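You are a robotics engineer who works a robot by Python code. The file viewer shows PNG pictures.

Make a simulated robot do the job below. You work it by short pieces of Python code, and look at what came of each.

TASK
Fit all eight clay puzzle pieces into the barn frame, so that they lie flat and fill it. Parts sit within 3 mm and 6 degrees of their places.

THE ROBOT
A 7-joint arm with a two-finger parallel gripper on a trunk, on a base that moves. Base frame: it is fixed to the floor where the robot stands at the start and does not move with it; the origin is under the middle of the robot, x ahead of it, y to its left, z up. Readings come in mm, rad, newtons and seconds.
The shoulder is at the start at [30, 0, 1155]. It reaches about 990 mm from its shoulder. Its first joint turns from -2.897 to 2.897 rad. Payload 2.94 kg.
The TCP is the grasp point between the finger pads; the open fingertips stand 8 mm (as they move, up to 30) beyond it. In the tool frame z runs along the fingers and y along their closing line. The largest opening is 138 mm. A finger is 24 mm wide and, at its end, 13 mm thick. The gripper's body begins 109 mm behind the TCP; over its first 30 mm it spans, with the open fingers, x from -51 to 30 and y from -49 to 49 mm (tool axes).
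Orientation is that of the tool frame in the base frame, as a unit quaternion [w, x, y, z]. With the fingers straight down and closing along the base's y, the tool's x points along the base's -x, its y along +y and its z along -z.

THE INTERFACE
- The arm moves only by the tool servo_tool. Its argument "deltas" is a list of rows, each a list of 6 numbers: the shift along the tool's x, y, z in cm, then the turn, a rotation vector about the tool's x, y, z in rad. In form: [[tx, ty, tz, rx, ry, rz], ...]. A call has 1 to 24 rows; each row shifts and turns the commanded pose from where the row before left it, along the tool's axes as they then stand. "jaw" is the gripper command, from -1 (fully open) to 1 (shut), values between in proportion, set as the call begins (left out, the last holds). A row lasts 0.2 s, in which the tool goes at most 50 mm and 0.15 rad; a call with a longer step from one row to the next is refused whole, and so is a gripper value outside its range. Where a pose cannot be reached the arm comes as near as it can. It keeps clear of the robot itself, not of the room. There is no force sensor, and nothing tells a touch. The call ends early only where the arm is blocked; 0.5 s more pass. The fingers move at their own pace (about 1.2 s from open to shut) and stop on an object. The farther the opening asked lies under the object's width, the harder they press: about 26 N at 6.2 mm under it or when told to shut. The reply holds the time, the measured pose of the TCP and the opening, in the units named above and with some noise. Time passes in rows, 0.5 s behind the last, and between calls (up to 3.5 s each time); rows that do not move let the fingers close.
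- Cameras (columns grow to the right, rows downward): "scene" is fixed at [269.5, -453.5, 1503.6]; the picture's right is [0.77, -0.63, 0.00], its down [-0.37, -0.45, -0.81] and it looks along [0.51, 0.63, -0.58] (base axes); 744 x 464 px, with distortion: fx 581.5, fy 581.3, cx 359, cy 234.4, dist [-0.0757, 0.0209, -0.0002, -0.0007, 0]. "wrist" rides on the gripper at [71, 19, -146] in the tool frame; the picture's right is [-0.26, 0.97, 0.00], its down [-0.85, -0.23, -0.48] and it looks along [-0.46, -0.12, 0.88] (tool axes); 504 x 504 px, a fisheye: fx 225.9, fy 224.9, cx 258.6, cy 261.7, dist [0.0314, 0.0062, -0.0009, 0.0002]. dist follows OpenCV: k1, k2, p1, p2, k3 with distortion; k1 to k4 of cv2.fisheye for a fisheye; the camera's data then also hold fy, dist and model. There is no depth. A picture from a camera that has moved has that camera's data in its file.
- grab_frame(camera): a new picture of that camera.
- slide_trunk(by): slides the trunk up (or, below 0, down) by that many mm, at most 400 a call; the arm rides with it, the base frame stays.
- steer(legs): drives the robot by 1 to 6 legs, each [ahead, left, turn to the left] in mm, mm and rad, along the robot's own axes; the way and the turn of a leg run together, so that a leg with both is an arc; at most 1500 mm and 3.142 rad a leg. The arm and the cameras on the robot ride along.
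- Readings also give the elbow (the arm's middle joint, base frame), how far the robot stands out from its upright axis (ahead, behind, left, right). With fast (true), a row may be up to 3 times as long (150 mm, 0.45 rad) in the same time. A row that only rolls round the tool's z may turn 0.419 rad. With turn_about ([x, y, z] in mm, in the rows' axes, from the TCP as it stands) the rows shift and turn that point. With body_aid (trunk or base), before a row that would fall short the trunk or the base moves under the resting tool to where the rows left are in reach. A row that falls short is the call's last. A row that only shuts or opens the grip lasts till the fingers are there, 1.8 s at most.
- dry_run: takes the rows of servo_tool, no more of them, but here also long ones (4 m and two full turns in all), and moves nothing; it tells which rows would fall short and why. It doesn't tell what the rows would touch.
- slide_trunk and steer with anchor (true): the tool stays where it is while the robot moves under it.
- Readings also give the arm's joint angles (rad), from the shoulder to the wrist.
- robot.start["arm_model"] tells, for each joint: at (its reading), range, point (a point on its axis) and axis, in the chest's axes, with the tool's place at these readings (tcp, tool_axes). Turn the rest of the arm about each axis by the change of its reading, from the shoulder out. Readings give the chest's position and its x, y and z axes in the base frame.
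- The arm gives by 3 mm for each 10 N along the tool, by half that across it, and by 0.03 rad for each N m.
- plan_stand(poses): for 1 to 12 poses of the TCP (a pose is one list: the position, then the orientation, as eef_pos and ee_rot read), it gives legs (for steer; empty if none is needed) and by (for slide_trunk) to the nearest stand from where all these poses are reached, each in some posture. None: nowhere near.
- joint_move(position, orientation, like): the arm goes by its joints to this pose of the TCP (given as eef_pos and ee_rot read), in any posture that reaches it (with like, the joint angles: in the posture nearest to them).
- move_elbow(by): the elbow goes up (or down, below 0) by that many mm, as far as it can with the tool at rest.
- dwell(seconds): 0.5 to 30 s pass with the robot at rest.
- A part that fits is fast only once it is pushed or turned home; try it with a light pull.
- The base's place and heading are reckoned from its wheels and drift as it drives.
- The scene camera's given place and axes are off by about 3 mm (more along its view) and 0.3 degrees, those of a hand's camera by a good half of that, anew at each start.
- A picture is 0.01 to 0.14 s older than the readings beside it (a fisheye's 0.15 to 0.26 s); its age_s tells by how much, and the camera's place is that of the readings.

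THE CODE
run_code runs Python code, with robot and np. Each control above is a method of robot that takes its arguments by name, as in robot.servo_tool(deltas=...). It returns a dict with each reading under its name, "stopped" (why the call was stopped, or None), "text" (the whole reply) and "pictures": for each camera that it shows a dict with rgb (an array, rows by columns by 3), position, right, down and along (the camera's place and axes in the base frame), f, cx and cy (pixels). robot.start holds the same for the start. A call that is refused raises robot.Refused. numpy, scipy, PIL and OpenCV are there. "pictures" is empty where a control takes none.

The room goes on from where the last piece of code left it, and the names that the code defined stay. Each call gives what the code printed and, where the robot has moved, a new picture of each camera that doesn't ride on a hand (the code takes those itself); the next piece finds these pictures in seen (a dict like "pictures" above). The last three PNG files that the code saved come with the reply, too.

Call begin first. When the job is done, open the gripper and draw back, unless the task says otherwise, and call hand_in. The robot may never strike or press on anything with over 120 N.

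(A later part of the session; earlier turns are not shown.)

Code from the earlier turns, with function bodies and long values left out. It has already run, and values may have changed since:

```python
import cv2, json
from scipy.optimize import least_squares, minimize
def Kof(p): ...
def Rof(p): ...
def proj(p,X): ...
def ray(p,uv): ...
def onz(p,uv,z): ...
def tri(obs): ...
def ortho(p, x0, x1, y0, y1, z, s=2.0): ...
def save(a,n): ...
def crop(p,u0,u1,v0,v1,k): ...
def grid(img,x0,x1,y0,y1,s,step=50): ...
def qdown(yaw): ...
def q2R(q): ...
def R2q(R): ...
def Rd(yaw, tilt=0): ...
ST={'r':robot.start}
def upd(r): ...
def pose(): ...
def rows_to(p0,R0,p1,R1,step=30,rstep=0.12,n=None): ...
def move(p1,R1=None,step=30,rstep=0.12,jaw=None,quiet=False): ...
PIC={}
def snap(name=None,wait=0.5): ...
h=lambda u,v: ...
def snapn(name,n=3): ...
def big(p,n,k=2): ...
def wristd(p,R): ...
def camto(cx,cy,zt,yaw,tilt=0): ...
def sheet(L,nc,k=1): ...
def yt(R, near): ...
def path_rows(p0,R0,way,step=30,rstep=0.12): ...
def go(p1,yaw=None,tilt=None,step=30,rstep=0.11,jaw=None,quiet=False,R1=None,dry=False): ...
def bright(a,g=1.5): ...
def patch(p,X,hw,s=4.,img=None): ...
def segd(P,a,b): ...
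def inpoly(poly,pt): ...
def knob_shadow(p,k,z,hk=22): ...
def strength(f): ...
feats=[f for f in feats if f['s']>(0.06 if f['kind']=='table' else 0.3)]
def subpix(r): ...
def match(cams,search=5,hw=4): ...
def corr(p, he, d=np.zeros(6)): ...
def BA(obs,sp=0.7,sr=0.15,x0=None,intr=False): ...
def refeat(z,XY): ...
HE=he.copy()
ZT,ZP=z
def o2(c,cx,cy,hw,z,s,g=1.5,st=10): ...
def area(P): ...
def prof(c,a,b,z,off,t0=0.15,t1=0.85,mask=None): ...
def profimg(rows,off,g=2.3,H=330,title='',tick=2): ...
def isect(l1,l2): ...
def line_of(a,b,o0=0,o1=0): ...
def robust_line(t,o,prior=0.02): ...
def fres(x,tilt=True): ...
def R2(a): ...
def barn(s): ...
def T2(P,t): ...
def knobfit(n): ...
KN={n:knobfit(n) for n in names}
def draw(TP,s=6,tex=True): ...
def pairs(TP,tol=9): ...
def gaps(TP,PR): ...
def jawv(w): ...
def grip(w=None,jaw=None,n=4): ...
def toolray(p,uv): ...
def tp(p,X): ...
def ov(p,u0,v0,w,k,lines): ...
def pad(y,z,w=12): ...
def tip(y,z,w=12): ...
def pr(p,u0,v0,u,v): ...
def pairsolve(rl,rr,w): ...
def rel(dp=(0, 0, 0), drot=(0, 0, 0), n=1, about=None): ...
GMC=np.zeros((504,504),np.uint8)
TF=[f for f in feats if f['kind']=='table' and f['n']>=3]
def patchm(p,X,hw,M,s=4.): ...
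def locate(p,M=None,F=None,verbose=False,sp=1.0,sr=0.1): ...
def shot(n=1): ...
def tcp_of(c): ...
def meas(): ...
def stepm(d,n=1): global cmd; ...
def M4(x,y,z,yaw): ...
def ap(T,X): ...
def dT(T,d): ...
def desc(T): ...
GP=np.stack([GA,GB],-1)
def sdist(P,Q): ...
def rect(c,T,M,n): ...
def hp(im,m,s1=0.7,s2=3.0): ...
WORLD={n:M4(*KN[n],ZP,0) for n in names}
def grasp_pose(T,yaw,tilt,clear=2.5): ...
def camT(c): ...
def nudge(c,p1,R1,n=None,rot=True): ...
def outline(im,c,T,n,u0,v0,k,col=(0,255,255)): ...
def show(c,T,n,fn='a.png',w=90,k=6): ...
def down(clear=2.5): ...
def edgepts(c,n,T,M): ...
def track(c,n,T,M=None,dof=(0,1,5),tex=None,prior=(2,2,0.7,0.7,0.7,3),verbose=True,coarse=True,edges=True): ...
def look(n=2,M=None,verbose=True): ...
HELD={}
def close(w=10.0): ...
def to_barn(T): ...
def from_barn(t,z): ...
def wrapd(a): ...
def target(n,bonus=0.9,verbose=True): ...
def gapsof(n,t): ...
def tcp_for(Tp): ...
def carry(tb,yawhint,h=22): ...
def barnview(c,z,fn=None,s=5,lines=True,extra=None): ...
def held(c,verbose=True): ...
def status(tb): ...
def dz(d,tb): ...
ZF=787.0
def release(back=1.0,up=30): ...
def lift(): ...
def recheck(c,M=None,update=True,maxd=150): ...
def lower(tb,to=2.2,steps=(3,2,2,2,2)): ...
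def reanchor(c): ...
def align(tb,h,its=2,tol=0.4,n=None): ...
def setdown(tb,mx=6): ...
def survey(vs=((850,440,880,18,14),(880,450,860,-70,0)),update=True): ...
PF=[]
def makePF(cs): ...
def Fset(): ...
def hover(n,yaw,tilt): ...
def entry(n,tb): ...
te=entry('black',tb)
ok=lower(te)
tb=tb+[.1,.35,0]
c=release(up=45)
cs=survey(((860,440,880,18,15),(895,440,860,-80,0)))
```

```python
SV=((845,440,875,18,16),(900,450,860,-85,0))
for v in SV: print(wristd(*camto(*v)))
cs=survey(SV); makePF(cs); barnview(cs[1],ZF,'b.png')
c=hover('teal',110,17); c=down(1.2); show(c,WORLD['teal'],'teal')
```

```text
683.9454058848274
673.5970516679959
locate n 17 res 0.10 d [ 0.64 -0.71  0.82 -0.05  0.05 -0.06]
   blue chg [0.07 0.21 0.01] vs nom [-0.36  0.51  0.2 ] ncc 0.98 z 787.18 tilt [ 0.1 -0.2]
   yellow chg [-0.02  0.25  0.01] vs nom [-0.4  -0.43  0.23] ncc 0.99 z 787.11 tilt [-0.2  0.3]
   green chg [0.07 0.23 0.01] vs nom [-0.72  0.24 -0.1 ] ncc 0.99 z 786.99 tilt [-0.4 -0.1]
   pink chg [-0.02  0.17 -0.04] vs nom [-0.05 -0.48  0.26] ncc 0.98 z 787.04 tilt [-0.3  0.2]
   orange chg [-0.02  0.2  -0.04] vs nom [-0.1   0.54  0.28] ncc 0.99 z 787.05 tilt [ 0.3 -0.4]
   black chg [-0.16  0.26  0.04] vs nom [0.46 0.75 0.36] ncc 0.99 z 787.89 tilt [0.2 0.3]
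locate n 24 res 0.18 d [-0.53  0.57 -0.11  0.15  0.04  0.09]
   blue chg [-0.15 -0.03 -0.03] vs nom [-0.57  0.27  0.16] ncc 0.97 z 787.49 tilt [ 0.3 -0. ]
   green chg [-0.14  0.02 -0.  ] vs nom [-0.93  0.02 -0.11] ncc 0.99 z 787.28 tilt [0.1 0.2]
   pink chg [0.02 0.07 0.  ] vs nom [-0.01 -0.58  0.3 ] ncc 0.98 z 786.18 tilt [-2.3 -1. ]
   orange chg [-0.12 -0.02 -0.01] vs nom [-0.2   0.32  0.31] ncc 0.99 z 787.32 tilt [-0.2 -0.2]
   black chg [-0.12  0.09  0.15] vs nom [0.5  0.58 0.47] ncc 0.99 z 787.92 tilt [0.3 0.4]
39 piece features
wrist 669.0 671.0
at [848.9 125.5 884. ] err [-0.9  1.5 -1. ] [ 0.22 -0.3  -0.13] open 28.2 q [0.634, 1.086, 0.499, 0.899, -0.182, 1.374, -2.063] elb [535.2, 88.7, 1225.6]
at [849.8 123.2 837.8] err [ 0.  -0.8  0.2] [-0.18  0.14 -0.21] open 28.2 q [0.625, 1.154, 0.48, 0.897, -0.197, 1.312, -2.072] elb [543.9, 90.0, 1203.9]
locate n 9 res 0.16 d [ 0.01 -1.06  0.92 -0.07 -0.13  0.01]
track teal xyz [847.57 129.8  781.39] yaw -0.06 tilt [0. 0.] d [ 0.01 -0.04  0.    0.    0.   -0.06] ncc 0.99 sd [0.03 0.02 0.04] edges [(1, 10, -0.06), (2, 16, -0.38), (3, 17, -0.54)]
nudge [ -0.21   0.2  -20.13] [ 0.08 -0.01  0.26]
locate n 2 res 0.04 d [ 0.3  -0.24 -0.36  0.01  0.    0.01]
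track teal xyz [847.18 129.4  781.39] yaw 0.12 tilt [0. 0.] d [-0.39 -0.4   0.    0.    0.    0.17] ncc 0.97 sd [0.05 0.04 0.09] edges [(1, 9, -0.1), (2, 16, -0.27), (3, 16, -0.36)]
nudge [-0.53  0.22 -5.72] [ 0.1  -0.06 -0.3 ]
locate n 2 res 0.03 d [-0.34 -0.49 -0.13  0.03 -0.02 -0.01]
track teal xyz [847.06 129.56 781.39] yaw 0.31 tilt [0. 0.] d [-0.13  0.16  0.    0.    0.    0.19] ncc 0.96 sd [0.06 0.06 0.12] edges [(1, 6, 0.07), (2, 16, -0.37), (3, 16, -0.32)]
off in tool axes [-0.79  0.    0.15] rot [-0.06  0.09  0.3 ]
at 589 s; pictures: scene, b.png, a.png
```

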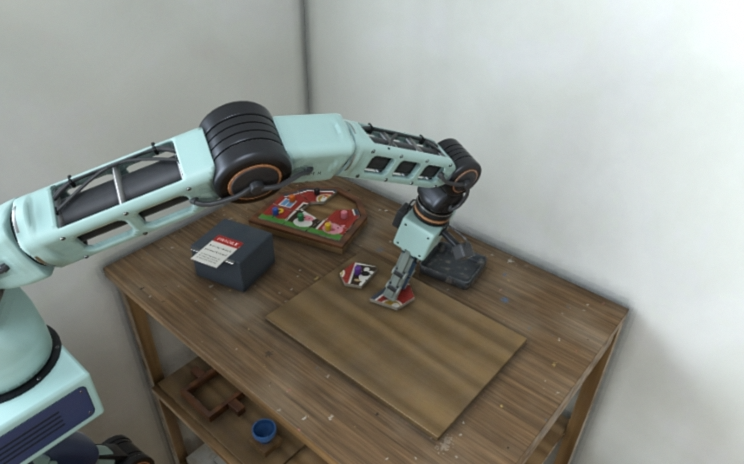

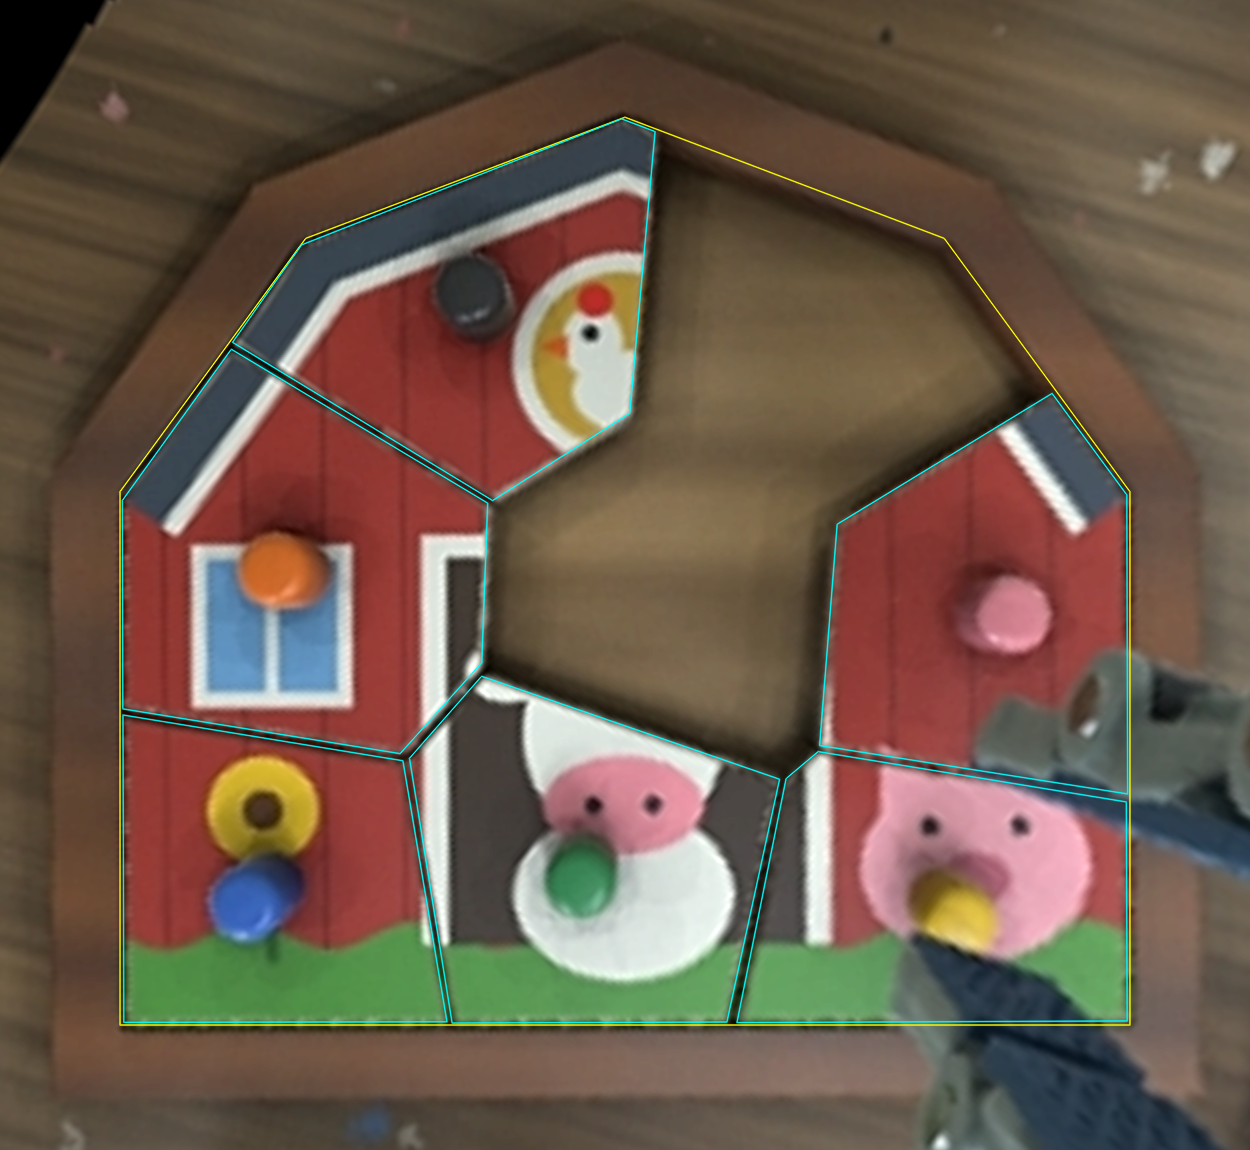

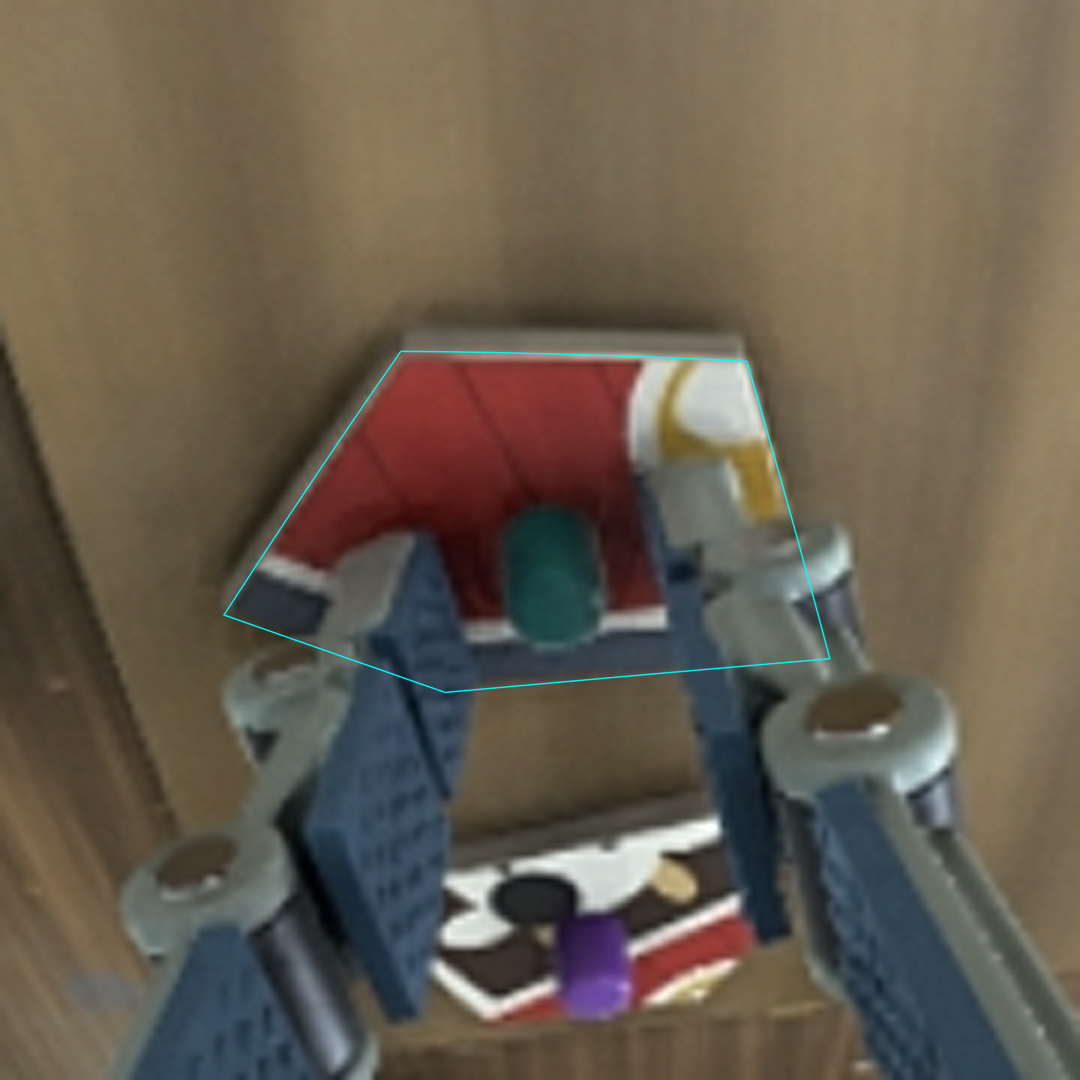

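```python
def feat_obs(c,F,M,search=3,ob=2.2,th=0.8):
    X=[];U=[]
    for f in F:
        v=f['X']-c['position']
        if np.linalg.norm(v[:2])>ob*abs(v[2]): continue
        im,m=patchm(c,f['X'],(f['t'].shape[0]-1)/8+search,M)
        if m.min()==0: continue
        s=subpix(cv2.matchTemplate(cv2.GaussianBlur(im,(0,0),2),f['t'],cv2.TM_CCOEFF_NORMED))
        if s is None or s[1]<th: continue
        X.append(f['X']); U.append(proj(c,f['X']+np.r_[s[0]/4,0]))
    return np.array(X),np.array(U)
GM2=GMC.copy(); 
def relocate(p,c,n,Tknown):
    X,U=feat_obs(c,[f for f in feats if f['kind']=='table']+PF,GMC,search=2)
    T=track(c,n,WORLD[n],verbose=False); im,m=rect(c,T,GMC,n); Q=GP[m][::600]
    X=np.vstack([X,ap(Tknown,Q)]); U=np.vstack([U,proj(c,ap(T,Q))])
    s=least_squares(lambda d:np.r_[(proj(corr(p,HE,d),X)-U).ravel()/0.15,d[:3]*0.7,d[3:]/0.1*0.7],c['d'],loss='soft_l1',f_scale=1.5)
    c2=corr(p,HE,s.x); c2['d']=s.x; print(len(X)-len(Q),len(Q),'cam moved',(c2['position']-c['position']).round(2),s.x.round(2),np.linalg.norm(proj(c2,X)-U,axis=1).round(2), 'sd',np.sqrt(np.diag(np.linalg.inv(s.jac.T@s.jac))).round(2)); return c2
c2=relocate(PIC['tmp'],c,'teal',M4(*KN['teal'],ZP,0))
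track(c2,'teal',WORLD['teal']); track(c2,'teal',WORLD['teal'],dof=(0,1,2,5),prior=(2,2,2,1,1,3))
t,R=tcp_of(c2); pg,Rg=grasp_pose(M4(*KN['teal'],ZP,0),110,17,1.2); print((R.T@(t-pg)).round(2))
big(c2,'a.png')
```

```text
11 12 cam moved [ 0.65  0.43 -0.07] [-1.03 -0.24  0.14  0.07  0.06 -0.02] [0.12 0.07 0.14 0.18 0.13 0.04 0.03 0.03 0.16 0.07 0.17 0.23 0.16 0.16
 0.08 0.05 0.03 0.06 0.11 0.07 0.12 0.15 0.22] sd [0.1  0.2  0.11 0.05 0.02 0.02]
track teal xyz [847.5  129.77 781.39] yaw 0.30 tilt [0. 0.] d [ 0.45  0.21  0.    0.    0.   -0.01] ncc 0.96 sd [0.06 0.06 0.12] edges [(1, 6, 0.05), (2, 16, -0.4), (3, 16, -0.37)]
track teal xyz [847.54 129.68 781.52] yaw 0.26 tilt [0. 0.] d [ 0.48  0.11  0.12  0.    0.   -0.05] ncc 0.96 sd [0.1  0.25 0.32 0.13] edges [(1, 6, 0.04), (2, 16, -0.42), (3, 16, -0.42)]
[-0.65 -0.01  0.24]
at 589 s; pictures: a.png
```

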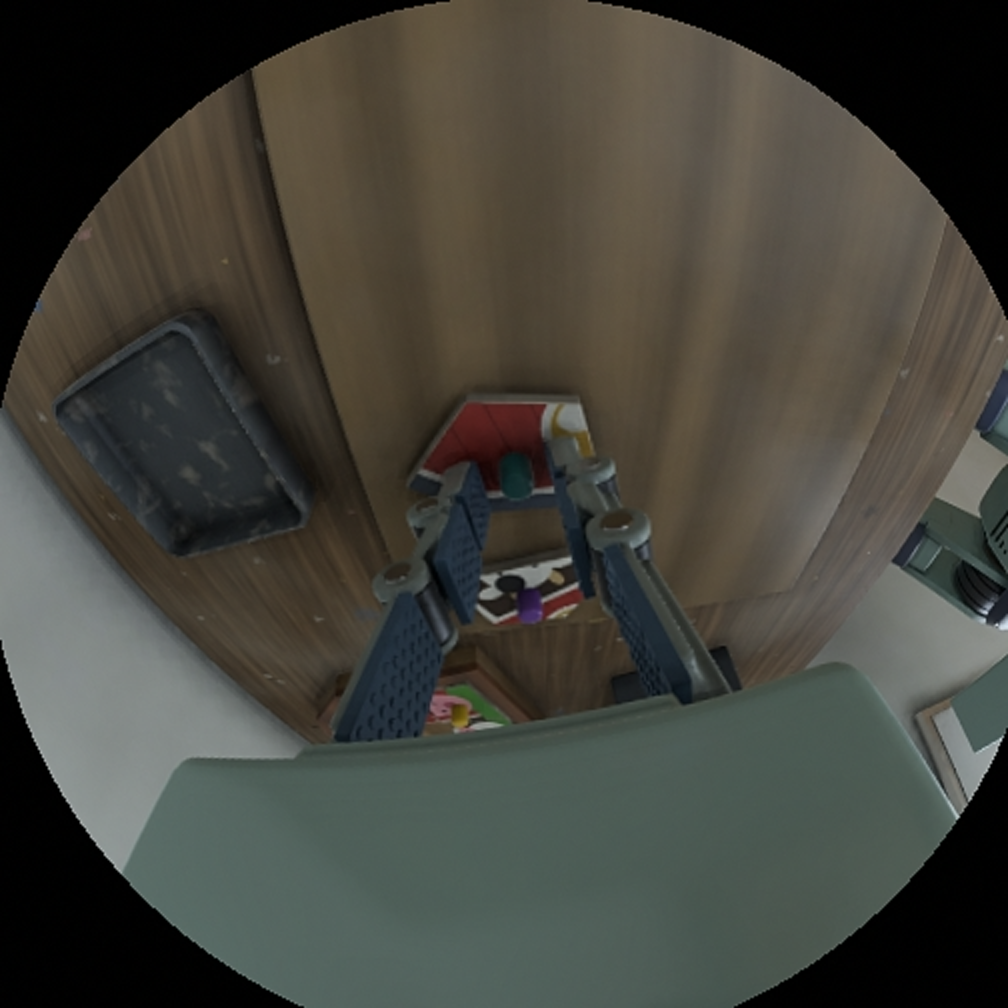

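```python
def locate(p,M=None,F=None,verbose=False,sp=1.0,sr=0.1):
    M=GMC if M is None else M; F=TF if F is None else F; d=np.zeros(6); ob=1.5
    for search in (4,1.5):
        c=corr(p,HE,d); X,U=feat_obs(c,F,M,search,ob,0.85)
        if len(X)<12: ob=2.2; X,U=feat_obs(c,F,M,search,ob,0.8)
        s=least_squares(lambda d:np.r_[(proj(corr(p,HE,d),X)-U).ravel()/0.15,d[:3]/sp*0.7,d[3:]/sr*0.7],d,loss='soft_l1',f_scale=1.5); d=s.x
    c=corr(p,HE,d); c['d']=d; c['nf']=len(X); c['res']=np.median(np.linalg.norm(proj(c,X)-U,axis=1))
    if verbose: print('locate n',len(X),'res %.2f'%c['res'],'d',d.round(2))
    return c
WORLD['teal']=M4(*KN['teal'],ZP,0)
c=close(); c=lift()
tb=target('teal'); te=entry('teal',tb); c=carry(te,16,h=30); recheck(c,update=False); reanchor(c); show(c,WORLD['teal'],'teal')
```

```text
opening 17.1 [850.6, 122.7, 812.6]
opening 13.5 [850.6, 122.7, 812.5]
locate n 11 res 0.10 d [-0.27  0.57  0.69 -0.03  0.07  0.07]
track teal xyz [847.99 130.08 781.39] yaw -0.02 tilt [0. 0.] d [ 0.43  0.24  0.    0.    0.   -0.02] ncc 0.97 sd [0.05 0.04 0.09] edges [(1, 9, -0.12), (2, 16, -0.3), (3, 16, -0.36)]
track teal xyz [848.13 130.   781.21] yaw -0.38 tilt [-0.91  0.81] d [ 0.14 -0.08 -0.18 -0.81 -0.91 -0.38] ncc 0.97 sd [0.09 0.27 0.35 0.38 0.3  0.19] edges [(1, 9, -0.01), (2, 16, -0.24), (3, 16, -0.39)]
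knob in tool [-1.000e-02 -2.800e-01  2.122e+01]
locate n 15 res 0.15 d [-0.71 -0.1   1.3  -0.1   0.05  0.04]
held xyz [847.9  129.95 800.18] yaw 0.06 tilt [ 0.12 -0.16] slip [ 0.01 -0.02  0.04  0.04  0.04  0.01] ncc 1.00 open 13.5
target teal [ 138.28  -37.71 -118.14] vs nominal [ 0.6  -0.04  0.2 ]
  gaps [('pink', 1.87, 1.56), ('black', 1.84, 1.4), ('frame', 0.55, 0.51), ('frame', 0.54, 0.71)]
entry [-0.68  0.4  -0.25]
  gaps [('pink', 1.35, 1.26), ('black', 1.42, 1.23), ('frame', 1.4, 1.1), ('frame', 1.42, 1.43)]
tcp [958.7 438.6 847.3] (np.float64(16.114049332458922), np.float64(16.839697759080497)) wrist 678.0 681.0
at [957.9 439.  890.4] err [-0.8  0.4  0.4] [ 0.04 -0.73  0.06] open 13.5 q [-0.129, 1.066, 0.005, 0.826, -0.009, 0.946, 0.007] elb [548.5, 320.8, 1228.0]
at [959.2 439.2 846.8] err [ 0.5  0.6 -0.5] [0.02 0.09 0.19] open 13.5 q [-0.124, 1.136, 0.007, 0.813, -0.007, 0.901, 0.002] elb [560.3, 320.1, 1205.1]
locate n 49 res 0.14 d [ 0.53 -1.27  0.5  -0.31 -0.07 -0.09]
held xyz [965.07 440.06 816.6 ] yaw -93.19 tilt [ 0.15 -0.47] slip [ 0.13  0.11 -0.18  0.39 -0.16  0.31] ncc 0.99 open 13.5
  recheck blue [0.1  0.1  0.05] ncc 0.98
  recheck yellow [-0.05 -0.1  -0.02] ncc 0.99
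  recheck green [0.08 0.06 0.  ] ncc 0.99
  recheck pink [-0.01 -0.11 -0.05] ncc 0.98
  recheck orange [0.09 0.13 0.04] ncc 0.99
  recheck black [ 0.13  0.1  -0.04] ncc 0.99
track teal xyz [964.84 439.87 816.78] yaw -93.62 tilt [ 0.31 -0.08] d [-0.1  -0.08  0.    0.    0.   -0.12] ncc 0.98 sd [0.03 0.04 0.07] edges [(1, 7, -0.05), (2, 13, -0.32), (3, 18, -0.4), (4, 3, -0.36)]
at 603 s; pictures: scene, a.png
```

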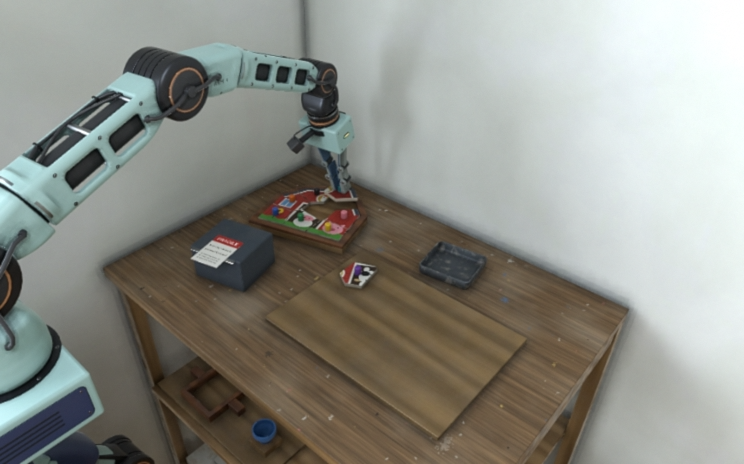

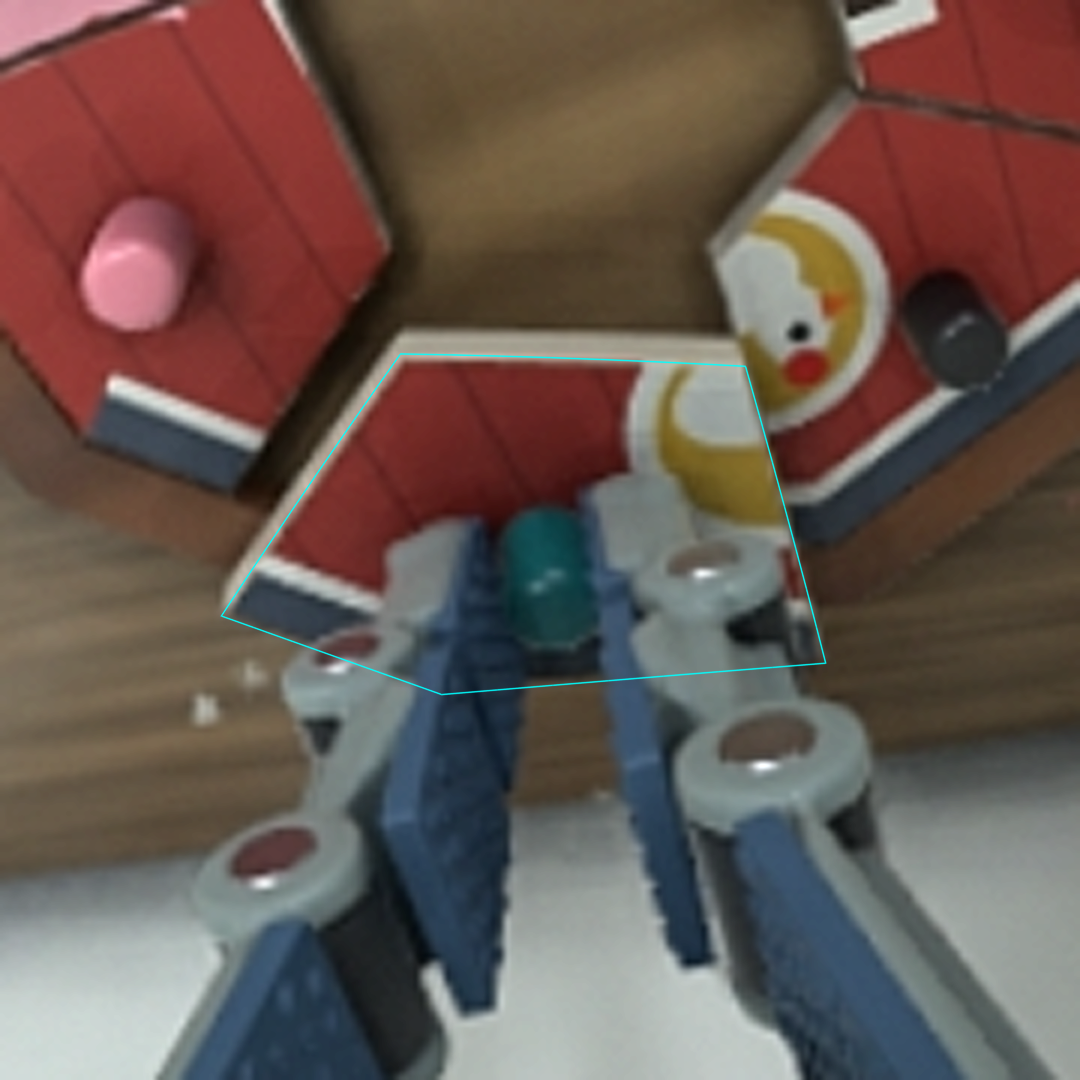

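```python
c=align(te,10.0,its=5,tol=0.4)
g=gapsof('teal',to_barn(WORLD['teal'])); assert g.min()>0.65
ok=lower(te,steps=(2,2,2,2,2)); print(ok); show(ST['c'],WORLD['teal'],'teal')
```

```text
nudge [ -0.21   0.21 -19.78] [0. 0. 0.]
held xyz [964.6  439.52 797.1 ] yaw -93.68 tilt [ 0.5  -0.15] slip [-0.04 -0.03  0.05 -0.04  0.01 -0.06] ncc 1.00 open 13.5
  err [-0.26 -0.5  -0.04] h 10.10 nf 49 res 0.15
  gaps [('pink', 0.84, 0.79), ('black', 1.93, 1.78), ('frame', 1.48, 1.13), ('frame', 1.19, 1.18)]
nudge [-0.17  0.45 -0.05] [-0.15 -0.5   0.  ]
held xyz [964.11 439.94 796.8 ] yaw -93.67 tilt [0.15 0.16] slip [ 0.02 -0.   -0.04 -0.06  0.01 -0.03] ncc 1.00 open 13.5
  err [-0.53  0.09 -0.03] h 9.80 nf 51 res 0.16
  gaps [('pink', 0.93, 0.86), ('black', 1.36, 1.2), ('frame', 1.93, 1.6), ('frame', 1.82, 1.81)]
nudge [0.36 0.1  0.  ] [0. 0. 0.]
held xyz [964.07 439.93 796.87] yaw -93.67 tilt [0.18 0.15] slip [-0.02 -0.01  0.01 -0.06  0.05 -0.04] ncc 1.00 open 13.5
  err [-0.56  0.1  -0.03] h 9.87 nf 50 res 0.14
  gaps [('pink', 0.9, 0.84), ('black', 1.36, 1.2), ('frame', 1.97, 1.63), ('frame', 1.85, 1.84)]
nudge [0.39 0.1  0.  ] [0. 0. 0.]
held xyz [964.71 440.74 796.67] yaw -93.67 tilt [0.21 0.14] slip [-0.06 -0.03  0.07 -0.01  0.06 -0.04] ncc 1.00 open 13.5
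  err [ 0.35  0.56 -0.03] h 9.67 nf 50 res 0.15
  gaps [('pink', 1.93, 1.86), ('black', 0.82, 0.66), ('frame', 1.28, 0.95), ('frame', 1.68, 1.67)]
nudge [-0.06 -0.46  0.  ] [0. 0. 0.]
held xyz [965.56 440.03 796.43] yaw -93.68 tilt [0.14 0.13] slip [-0.02 -0.02  0.01 -0.03  0.03 -0.03] ncc 1.00 open 13.5
  err [ 0.83 -0.44 -0.04] h 9.43 nf 49 res 0.16
  gaps [('pink', 1.81, 1.75), ('black', 1.77, 1.62), ('frame', 0.48, 0.14), ('frame', 0.6, 0.59)]
  gaps [('pink', 1.81, 1.75), ('black', 1.77, 1.62), ('frame', 0.48, 0.14), ('frame', 0.6, 0.59)]
Traceback (most recent call last):
  File "code70", line 3, in <module>
    g=gapsof('teal',to_barn(WORLD['teal'])); assert g.min()>0.65
                                                    ^^^^^^^^^^^^
AssertionError
at 612 s; pictures: scene
```

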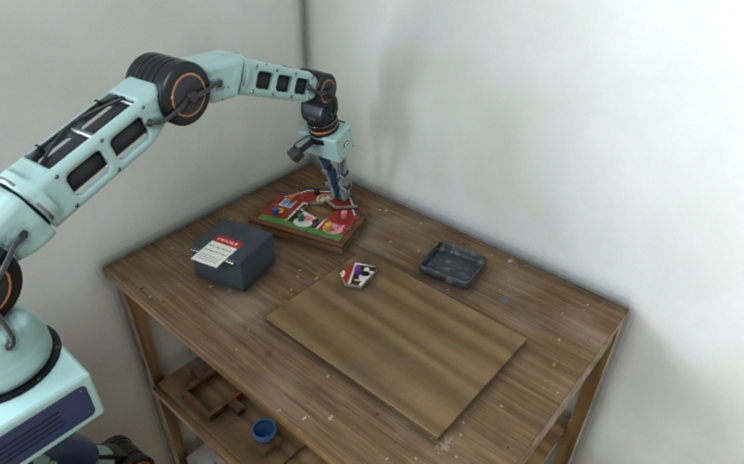

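```python
def align_gap(te,h,need=0.75,its=8):
    n=HELD['n']
    for i in range(its):
        align(te,h,its=1)
        g=gapsof(n,to_barn(WORLD[n]))
        if g.min()>need and abs(WORLD[n][2,3]-ZF-h)<1.2: return True
    return False
assert align_gap(te+[-.3,0,0],9.8)
ok=lower(te,steps=(2,2,2,2,2)); print(ok); show(ST['c'],WORLD['teal'],'teal')
```

```text
nudge [-1.21 -0.08  0.  ] [0. 0. 0.]
held xyz [964.25 439.93 797.11] yaw -93.67 tilt [0.1  0.16] slip [ 0.04  0.   -0.05 -0.06 -0.02 -0.03] ncc 1.00 open 13.5
  err [-0.1   0.02 -0.03] h 10.11 nf 50 res 0.14
  gaps [('pink', 1.0, 0.93), ('black', 1.42, 1.26), ('frame', 1.79, 1.46), ('frame', 1.69, 1.68)]
  gaps [('pink', 1.0, 0.93), ('black', 1.42, 1.26), ('frame', 1.79, 1.46), ('frame', 1.69, 1.68)]
held xyz [964.28 439.93 794.86] yaw -93.66 tilt [0.13 0.15] slip [ 0.03 -0.   -0.04 -0.04 -0.   -0.03] ncc 1.00 open 13.5
  err [-0.37  0.01 -0.02] h 7.86 tcp z 825.21 nf 51
  gaps [('pink', 1.02, 0.95), ('black', 1.44, 1.27), ('frame', 1.76, 1.43), ('frame', 1.66, 1.65)]
held xyz [964.3  439.92 792.66] yaw -93.67 tilt [0.14 0.15] slip [ 0.01 -0.   -0.02 -0.05  0.02 -0.03] ncc 1.00 open 13.5
  err [-0.36 -0.01 -0.02] h 5.66 tcp z 823.00 nf 52
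  gaps [('pink', 1.02, 0.95), ('black', 1.45, 1.29), ('frame', 1.74, 1.41), ('frame', 1.64, 1.63)]
held xyz [964.31 439.86 790.83] yaw -93.71 tilt [0.22 0.21] slip [ 0.02 -0.02 -0.04 -0.1   0.08 -0.06] ncc 1.00 open 13.5
  err [-0.38 -0.07 -0.07] h 3.83 tcp z 821.19 nf 51
  gaps [('pink', 0.95, 0.91), ('black', 1.5, 1.37), ('frame', 1.75, 1.38), ('frame', 1.63, 1.6)]
held xyz [963.88 439.54 788.73] yaw -93.67 tilt [0.16 0.19] slip [ 0.02 -0.   -0.05 -0.08  0.03 -0.03] ncc 1.00 open 13.5
  err [-0.9  -0.18 -0.03] h 1.73 tcp z 819.10 nf 49
  gaps [('pink', 0.47, 0.41), ('black', 1.66, 1.5), ('frame', 2.19, 1.85), ('frame', 1.83, 1.82)]
True
at 620 s; pictures: scene, a.png
```

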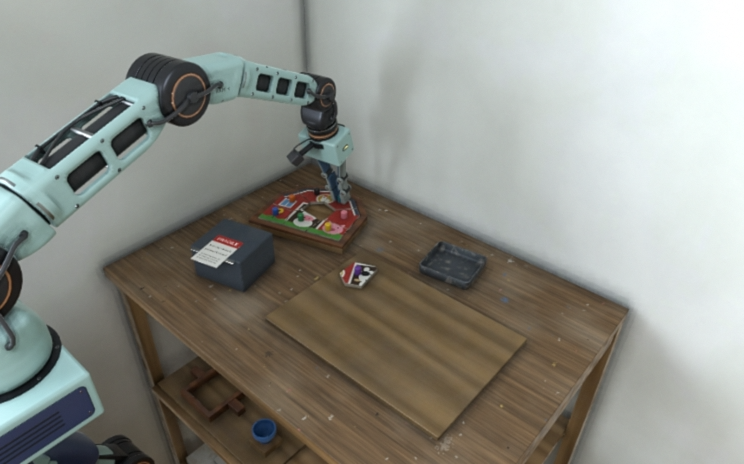

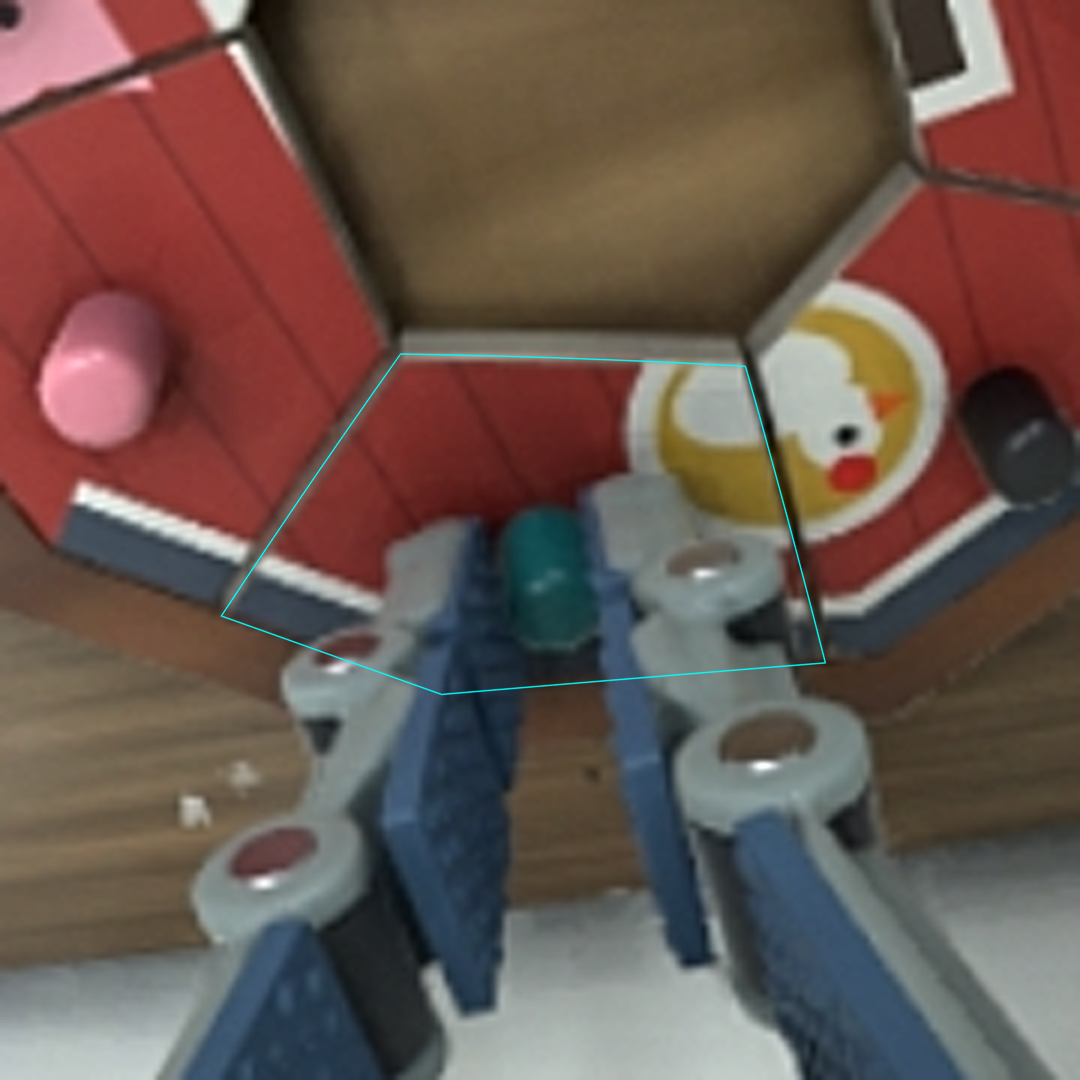

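```python
rel((1.2,0.15,0)); c=status(tb)
e=to_barn(WORLD['teal'])-tb
if np.abs(e[:2]).max()>0.4: c=align(tb+[-.1,0,0],1.8,its=3)
```

```text
held xyz [965.34 439.64 788.55] yaw -93.68 tilt [0.16 0.17] slip [ 0.04 -0.   -0.07 -0.06  0.01 -0.03] ncc 1.00 open 13.5
  err [-0.21 -0.3  -0.29] h 1.55 tcp z 818.93 nf 48
  gaps [('pink', 1.36, 1.3), ('black', 2.06, 1.9), ('frame', 0.73, 0.39), ('frame', 0.61, 0.59)]
at 621 s; pictures: scene
```

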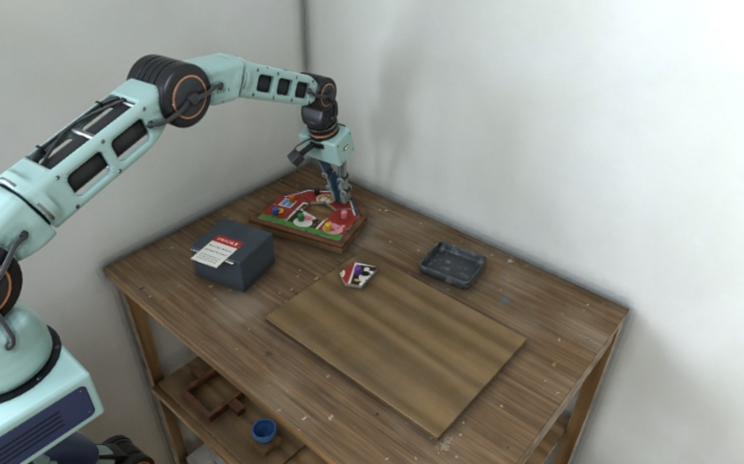

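```python
c=setdown(tb)
assert abs(WORLD['teal'][2,3]-ZF)<0.9
c=release(up=45)
cs=survey(SV); makePF(cs); tb=target('purple'); barnview(cs[1],ZF,'b.png',extra=[('purple',tb)])
c=hover('purple',112,10); c=down(1.2); show(c,WORLD['purple'],'purple')
```

```text
held xyz [965.27 439.63 787.58] yaw -93.69 tilt [-0.07  0.13] slip [ 0.04  0.01 -0.05 -0.01 -0.18 -0.04] ncc 1.00 open 13.5
  err [-0.27 -0.28 -0.3 ] h 0.58 tcp z 817.94 nf 49
  gaps [('pink', 1.31, 1.26), ('black', 2.04, 1.9), ('frame', 0.8, 0.44), ('frame', 0.67, 0.65)]
  lag 0.03
held xyz [965.3  439.65 787.5 ] yaw -93.69 tilt [-0.11  0.11] slip [ 0.07  0.01 -0.07 -0.01 -0.17 -0.04] ncc 1.00 open 13.5
  err [-0.24 -0.28 -0.3 ] h 0.50 tcp z 817.88 nf 51
  gaps [('pink', 1.34, 1.29), ('black', 2.04, 1.89), ('frame', 0.77, 0.41), ('frame', 0.65, 0.63)]
  lag 0.95
opening 17.3 [959.3, 438.5, 817.1]
opening 26.2 [959.3, 438.5, 817.1]
locate n 46 res 0.12 d [-0.76 -0.11 -0.15 -0.09 -0.07  0.15]
track teal xyz [965.62 439.76 787.  ] yaw -93.34 tilt [0. 0.] d [0.31 0.11 0.   0.   0.   0.35] ncc 0.99 sd [0.02 0.03 0.04] edges [(1, 13, -0.45), (2, 16, -0.16), (3, 17, -0.4), (4, 12, -0.12)]
track teal xyz [966.16 439.82 786.03] yaw -93.79 tilt [-0.34  0.97] d [ 0.54  0.05 -0.97 -0.97 -0.34 -0.45] ncc 0.99 sd [0.21 0.05 0.34 0.19 0.22 0.1 ] edges [(1, 13, -0.22), (2, 16, -0.15), (3, 17, -0.19), (4, 12, -0.17)]
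placed teal vs nominal [ 0.69 -0.34  0.26]
  gaps [('pink', 1.82, 1.46), ('black', 2.15, 1.66), ('frame', 0.34, 0.35), ('frame', 0.21, 0.41)]
locate n 18 res 0.11 d [ 0.36 -1.38 -0.21 -0.05  0.09  0.05]
   blue chg [0.15 0.22 0.01] vs nom [-0.31  0.61  0.18] ncc 0.98 z 787.07 tilt [ 0.3 -0.2]
   yellow chg [-0.01  0.1  -0.04] vs nom [-0.41 -0.34  0.2 ] ncc 0.99 z 786.86 tilt [-0.3  0.6]
   green chg [ 0.15  0.21 -0.  ] vs nom [-0.68  0.34 -0.11] ncc 0.99 z 787.01 tilt [-0.6 -0.1]
   pink chg [-0.03  0.13  0.01] vs nom [-0.07 -0.4   0.29] ncc 0.98 z 786.86 tilt [-0.4  0.5]
   orange chg [ 0.08  0.19 -0.04] vs nom [-0.07  0.62  0.25] ncc 0.99 z 786.94 tilt [ 0.4 -0.4]
   black chg [-0.04  0.19 -0.03] vs nom [0.44 0.86 0.38] ncc 0.99 z 787.84 tilt [0.2 0.4]
   teal chg [-0.13  0.18 -0.1 ] vs nom [ 0.56 -0.16  0.15] ncc 0.98 z 786.70 tilt [-0.3  0.6]
locate n 27 res 0.20 d [-1.11 -0.87 -0.63  0.15  0.06  0.12]
   blue chg [-0.12 -0.06 -0.05] vs nom [-0.58  0.33  0.13] ncc 0.97 z 787.51 tilt [0.3 0. ]
   green chg [-0.15 -0.06 -0.06] vs nom [-0.97  0.08 -0.17] ncc 0.99 z 787.39 tilt [-0.3  0.2]
   pink chg [-0.01 -0.07  0.02] vs nom [-0.04 -0.6   0.3 ] ncc 0.98 z 786.43 tilt [-1.9 -0.7]
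   orange chg [-0.06 -0.06  0.04] vs nom [-0.21  0.37  0.34] ncc 0.99 z 787.32 tilt [-0.3 -0.2]
   black chg [ 0.03 -0.04  0.04] vs nom [0.51 0.62 0.45] ncc 0.99 z 787.78 tilt [0.1 0.2]
   teal chg [-0.1  -0.06 -0.19] vs nom [ 0.59 -0.4   0.07] ncc 0.99 z 787.34 tilt [-0.6  0.1]
46 piece features
target purple [  85.77   -8.03 -127.88] vs nominal [-0.23  0.11  0.03]
  gaps [('yellow', 1.32, 1.24), ('pink', 1.8, 1.79), ('black', 1.31, 2.36), ('green', 1.69, 1.67), ('orange', 1.19, 1.68), ('teal', 2.6, 1.2)]
wrist 621.0 625.0
at [834.9 216.9 885.8] err [ 1.5 -1.   0.8] [ 0.07  0.07 -0.14] open 28.0 q [0.52, 0.934, 0.515, 1.19, -0.269, 1.175, -1.859] elb [523.1, 130.5, 1277.3]
at [834.  218.2 834.8] err [ 0.6  0.3 -2.2] [ 0.06  0.07 -0.24] open 28.0 q [0.511, 1.0, 0.496, 1.213, -0.288, 1.086, -1.857] elb [538.5, 129.6, 1255.3]
locate n 24 res 0.17 d [ 0.38 -2.23  0.21 -0.14 -0.   -0.  ]
track purple xyz [831.99 221.18 781.39] yaw -0.02 tilt [0. 0.] d [ 0.02 -0.05  0.    0.    0.   -0.02] ncc 0.99 sd [0.02 0.02 0.05] edges [(3, 19, 0.08), (5, 3, 0.05)]
nudge [ -0.41   0.33 -19.25] [-0.08 -0.12  0.3 ]
locate n 18 res 0.14 d [ 0.21 -0.46  0.8  -0.04 -0.04  0.15]
track purple xyz [831.99 221.2  781.39] yaw -0.01 tilt [0. 0.] d [-0.    0.02  0.    0.    0.    0.01] ncc 0.99 sd [0.03 0.02 0.06] edges [(3, 20, 0.1)]
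nudge [ 0.38 -0.57 -5.7 ] [ 0.27  0.28 -0.15]
locate n 14 res 0.19 d [-1.33 -0.44 -0.05  0.06 -0.11  0.12]
track purple xyz [831.99 221.42 781.39] yaw -0.03 tilt [0. 0.] d [ 0.    0.22  0.    0.    0.   -0.02] ncc 0.99 sd [0.03 0.02 0.07] edges [(3, 18, 0.11)]
off in tool axes [-0.81  0.35 -0.09] rot [-0.16  0.09 -0.13]
at 653 s; pictures: scene, b.png, a.png
```

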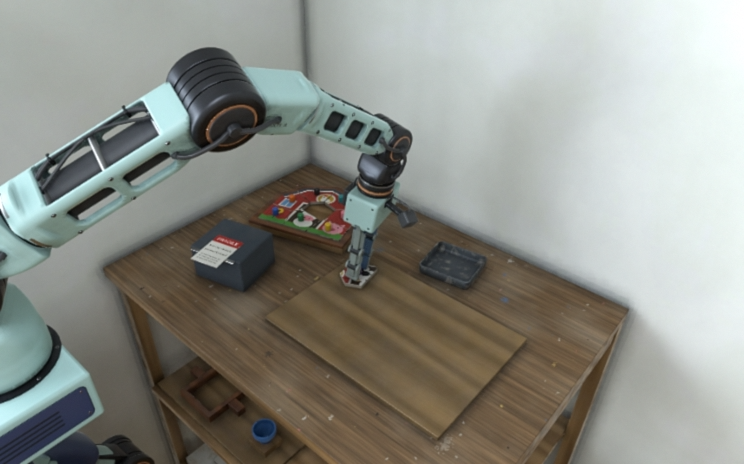

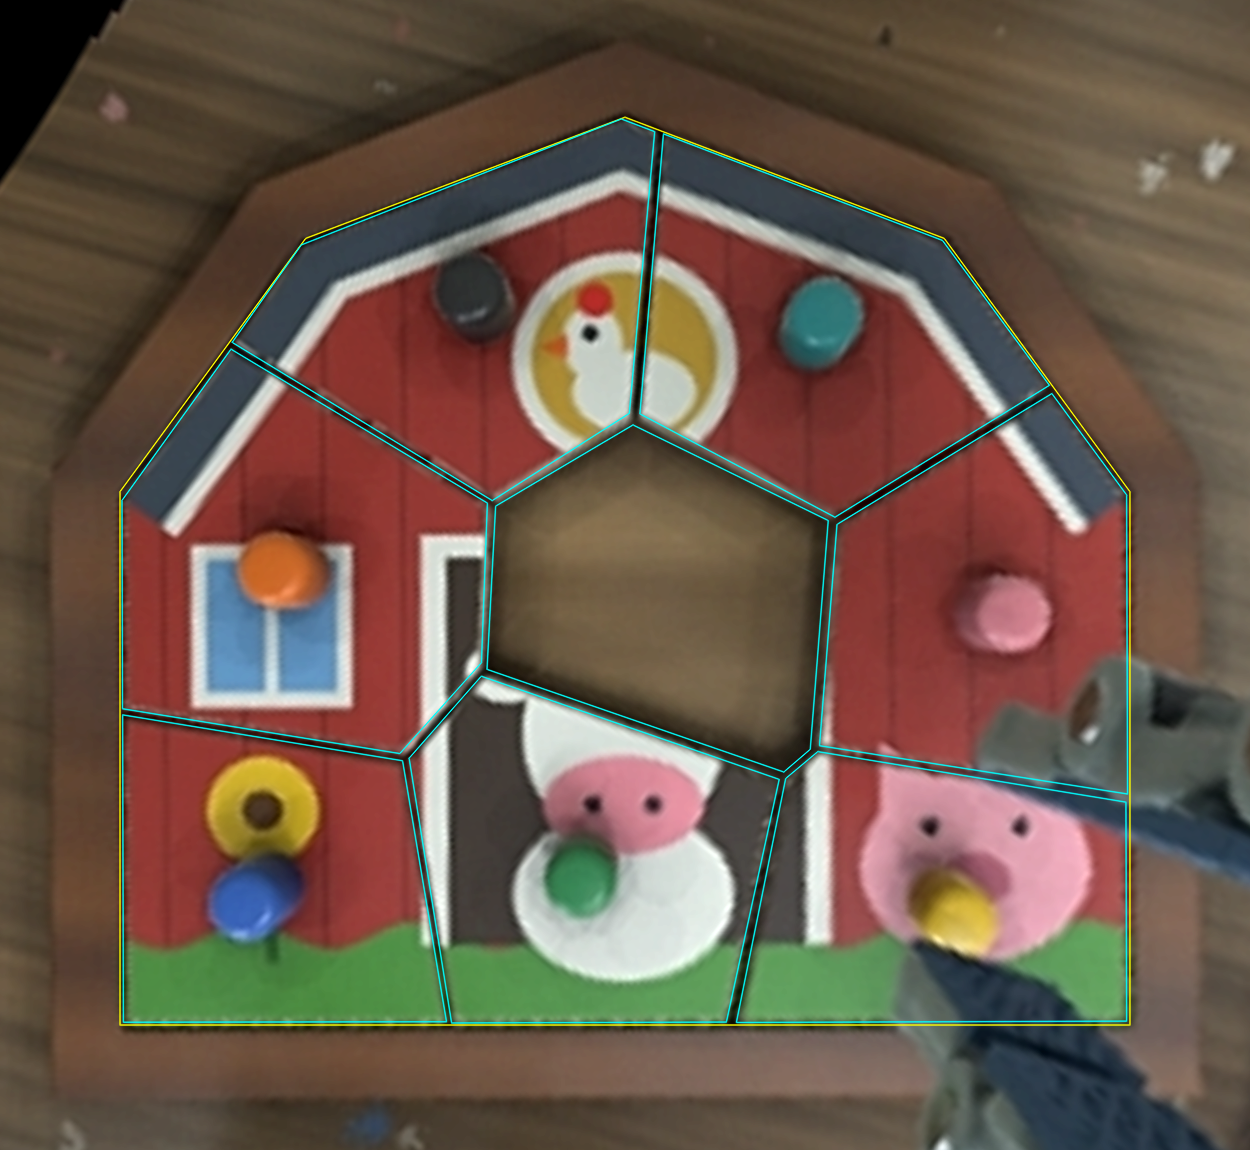

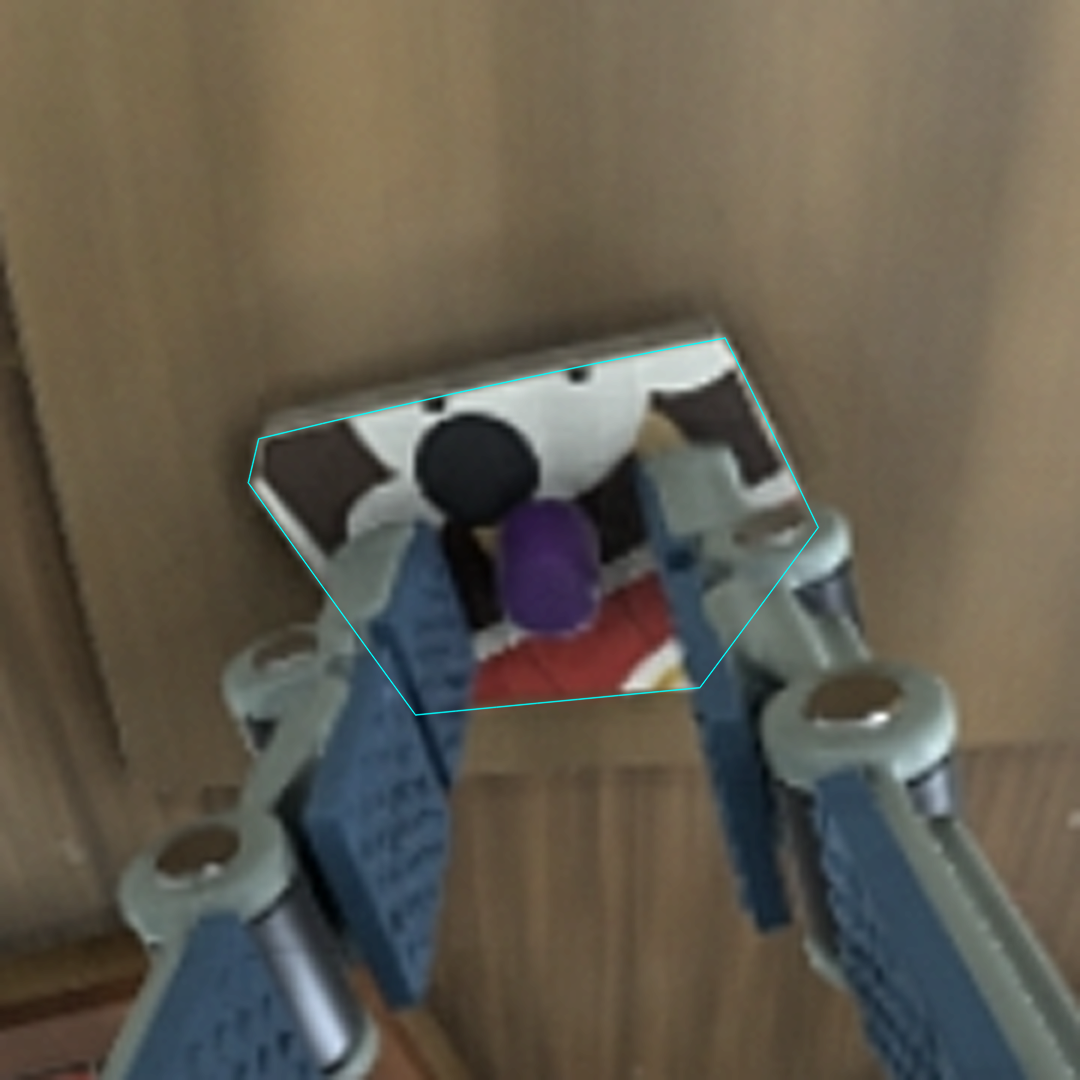

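```python
c=close(); c=lift()
c=carry(tb,9,h=30); recheck(c,update=False); reanchor(c)
assert align_gap(tb,10,need=0.8)
show(ST['c'],WORLD['purple'],'purple')
```

```text
opening 16.8 [832.5, 218.4, 812.8]
opening 14.0 [832.4, 218.5, 812.7]
locate n 14 res 0.21 d [-1.36 -0.44 -0.09  0.05 -0.11  0.12]
track purple xyz [831.77 221.26 781.39] yaw -0.08 tilt [0. 0.] d [-0.22 -0.16  0.    0.    0.   -0.05] ncc 0.99 sd [0.03 0.02 0.06] edges [(3, 18, 0.03)]
track purple xyz [831.77 220.97 781.81] yaw -0.00 tilt [0.01 0.4 ] d [-0.   -0.28  0.42 -0.4   0.01  0.08] ncc 0.99 sd [0.03 0.12 0.18 0.32 0.21 0.13] edges [(3, 18, 0.02)]
knob in tool [ 0.49 -0.12 19.94]
locate n 18 res 0.14 d [-0.56 -0.87 -0.   -0.27 -0.06  0.06]
held xyz [832.35 220.19 800.68] yaw -0.02 tilt [ 0.06 -0.19] slip [-0.01 -0.01  0.01 -0.06  0.01  0.01] ncc 1.00 open 14.0
tcp [902.3 444.6 846.7] (np.float64(9.089625036544671), np.float64(9.982817470151868)) wrist 658.0 662.0
at [902.6 443.6 890. ] err [ 0.3 -1.   0. ] [ 0.03 -0.27  0.02] open 14.0 q [-0.161, 0.983, 0.012, 0.967, -0.044, 1.014, 0.183] elb [533.7, 324.2, 1254.1]
at [903.1 444.9 846.9] err [0.8 0.3 0.2] [ 0.14 -0.26  0.14] open 14.0 q [-0.162, 1.038, 0.01, 0.99, -0.044, 0.935, 0.185] elb [541.7, 325.9, 1235.7]
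locate n 49 res 0.17 d [ 0.32  0.36 -0.23  0.02  0.02  0.01]
held xyz [906.3  444.51 816.71] yaw -102.90 tilt [-0.32 -0.19] slip [-0.02  0.03 -0.03  0.09  0.04  0.07] ncc 1.00 open 14.0
  recheck blue [0.15 0.09 0.01] ncc 0.98
  recheck yellow [-0.07 -0.22  0.  ] ncc 0.99
  recheck green [ 0.12 -0.02  0.09] ncc 0.99
  recheck pink [ 0.09 -0.21  0.29] ncc 0.59
  recheck orange [0.13 0.07 0.05] ncc 0.99
  recheck black [ 0.16 -0.   -0.09] ncc 0.91
track purple xyz [906.28 444.48 816.74] yaw -103.00 tilt [-0.35 -0.1 ] d [-0.04  0.    0.    0.    0.   -0.03] ncc 0.99 sd [0.02 0.02 0.05] edges None
nudge [ -0.99   0.5  -19.74] [0. 0. 0.]
held xyz [904.9  444.74 797.25] yaw -103.00 tilt [-0.3  -0.14] slip [-0.02  0.    0.02  0.06  0.05  0.02] ncc 1.00 open 14.0
  err [-0.45 -0.05  0.13] h 10.25 nf 43 res 0.14
  gaps [('yellow', 0.95, 0.85), ('pink', 1.75, 1.63), ('black', 1.77, 2.74), ('green', 1.36, 1.2), ('orange', 1.3, 1.72), ('teal', 3.03, 1.53)]
  gaps [('yellow', 0.95, 0.85), ('pink', 1.75, 1.63), ('black', 1.77, 2.74), ('green', 1.36, 1.2), ('orange', 1.3, 1.72), ('teal', 3.03, 1.53)]
at 670 s; pictures: scene, a.png
```

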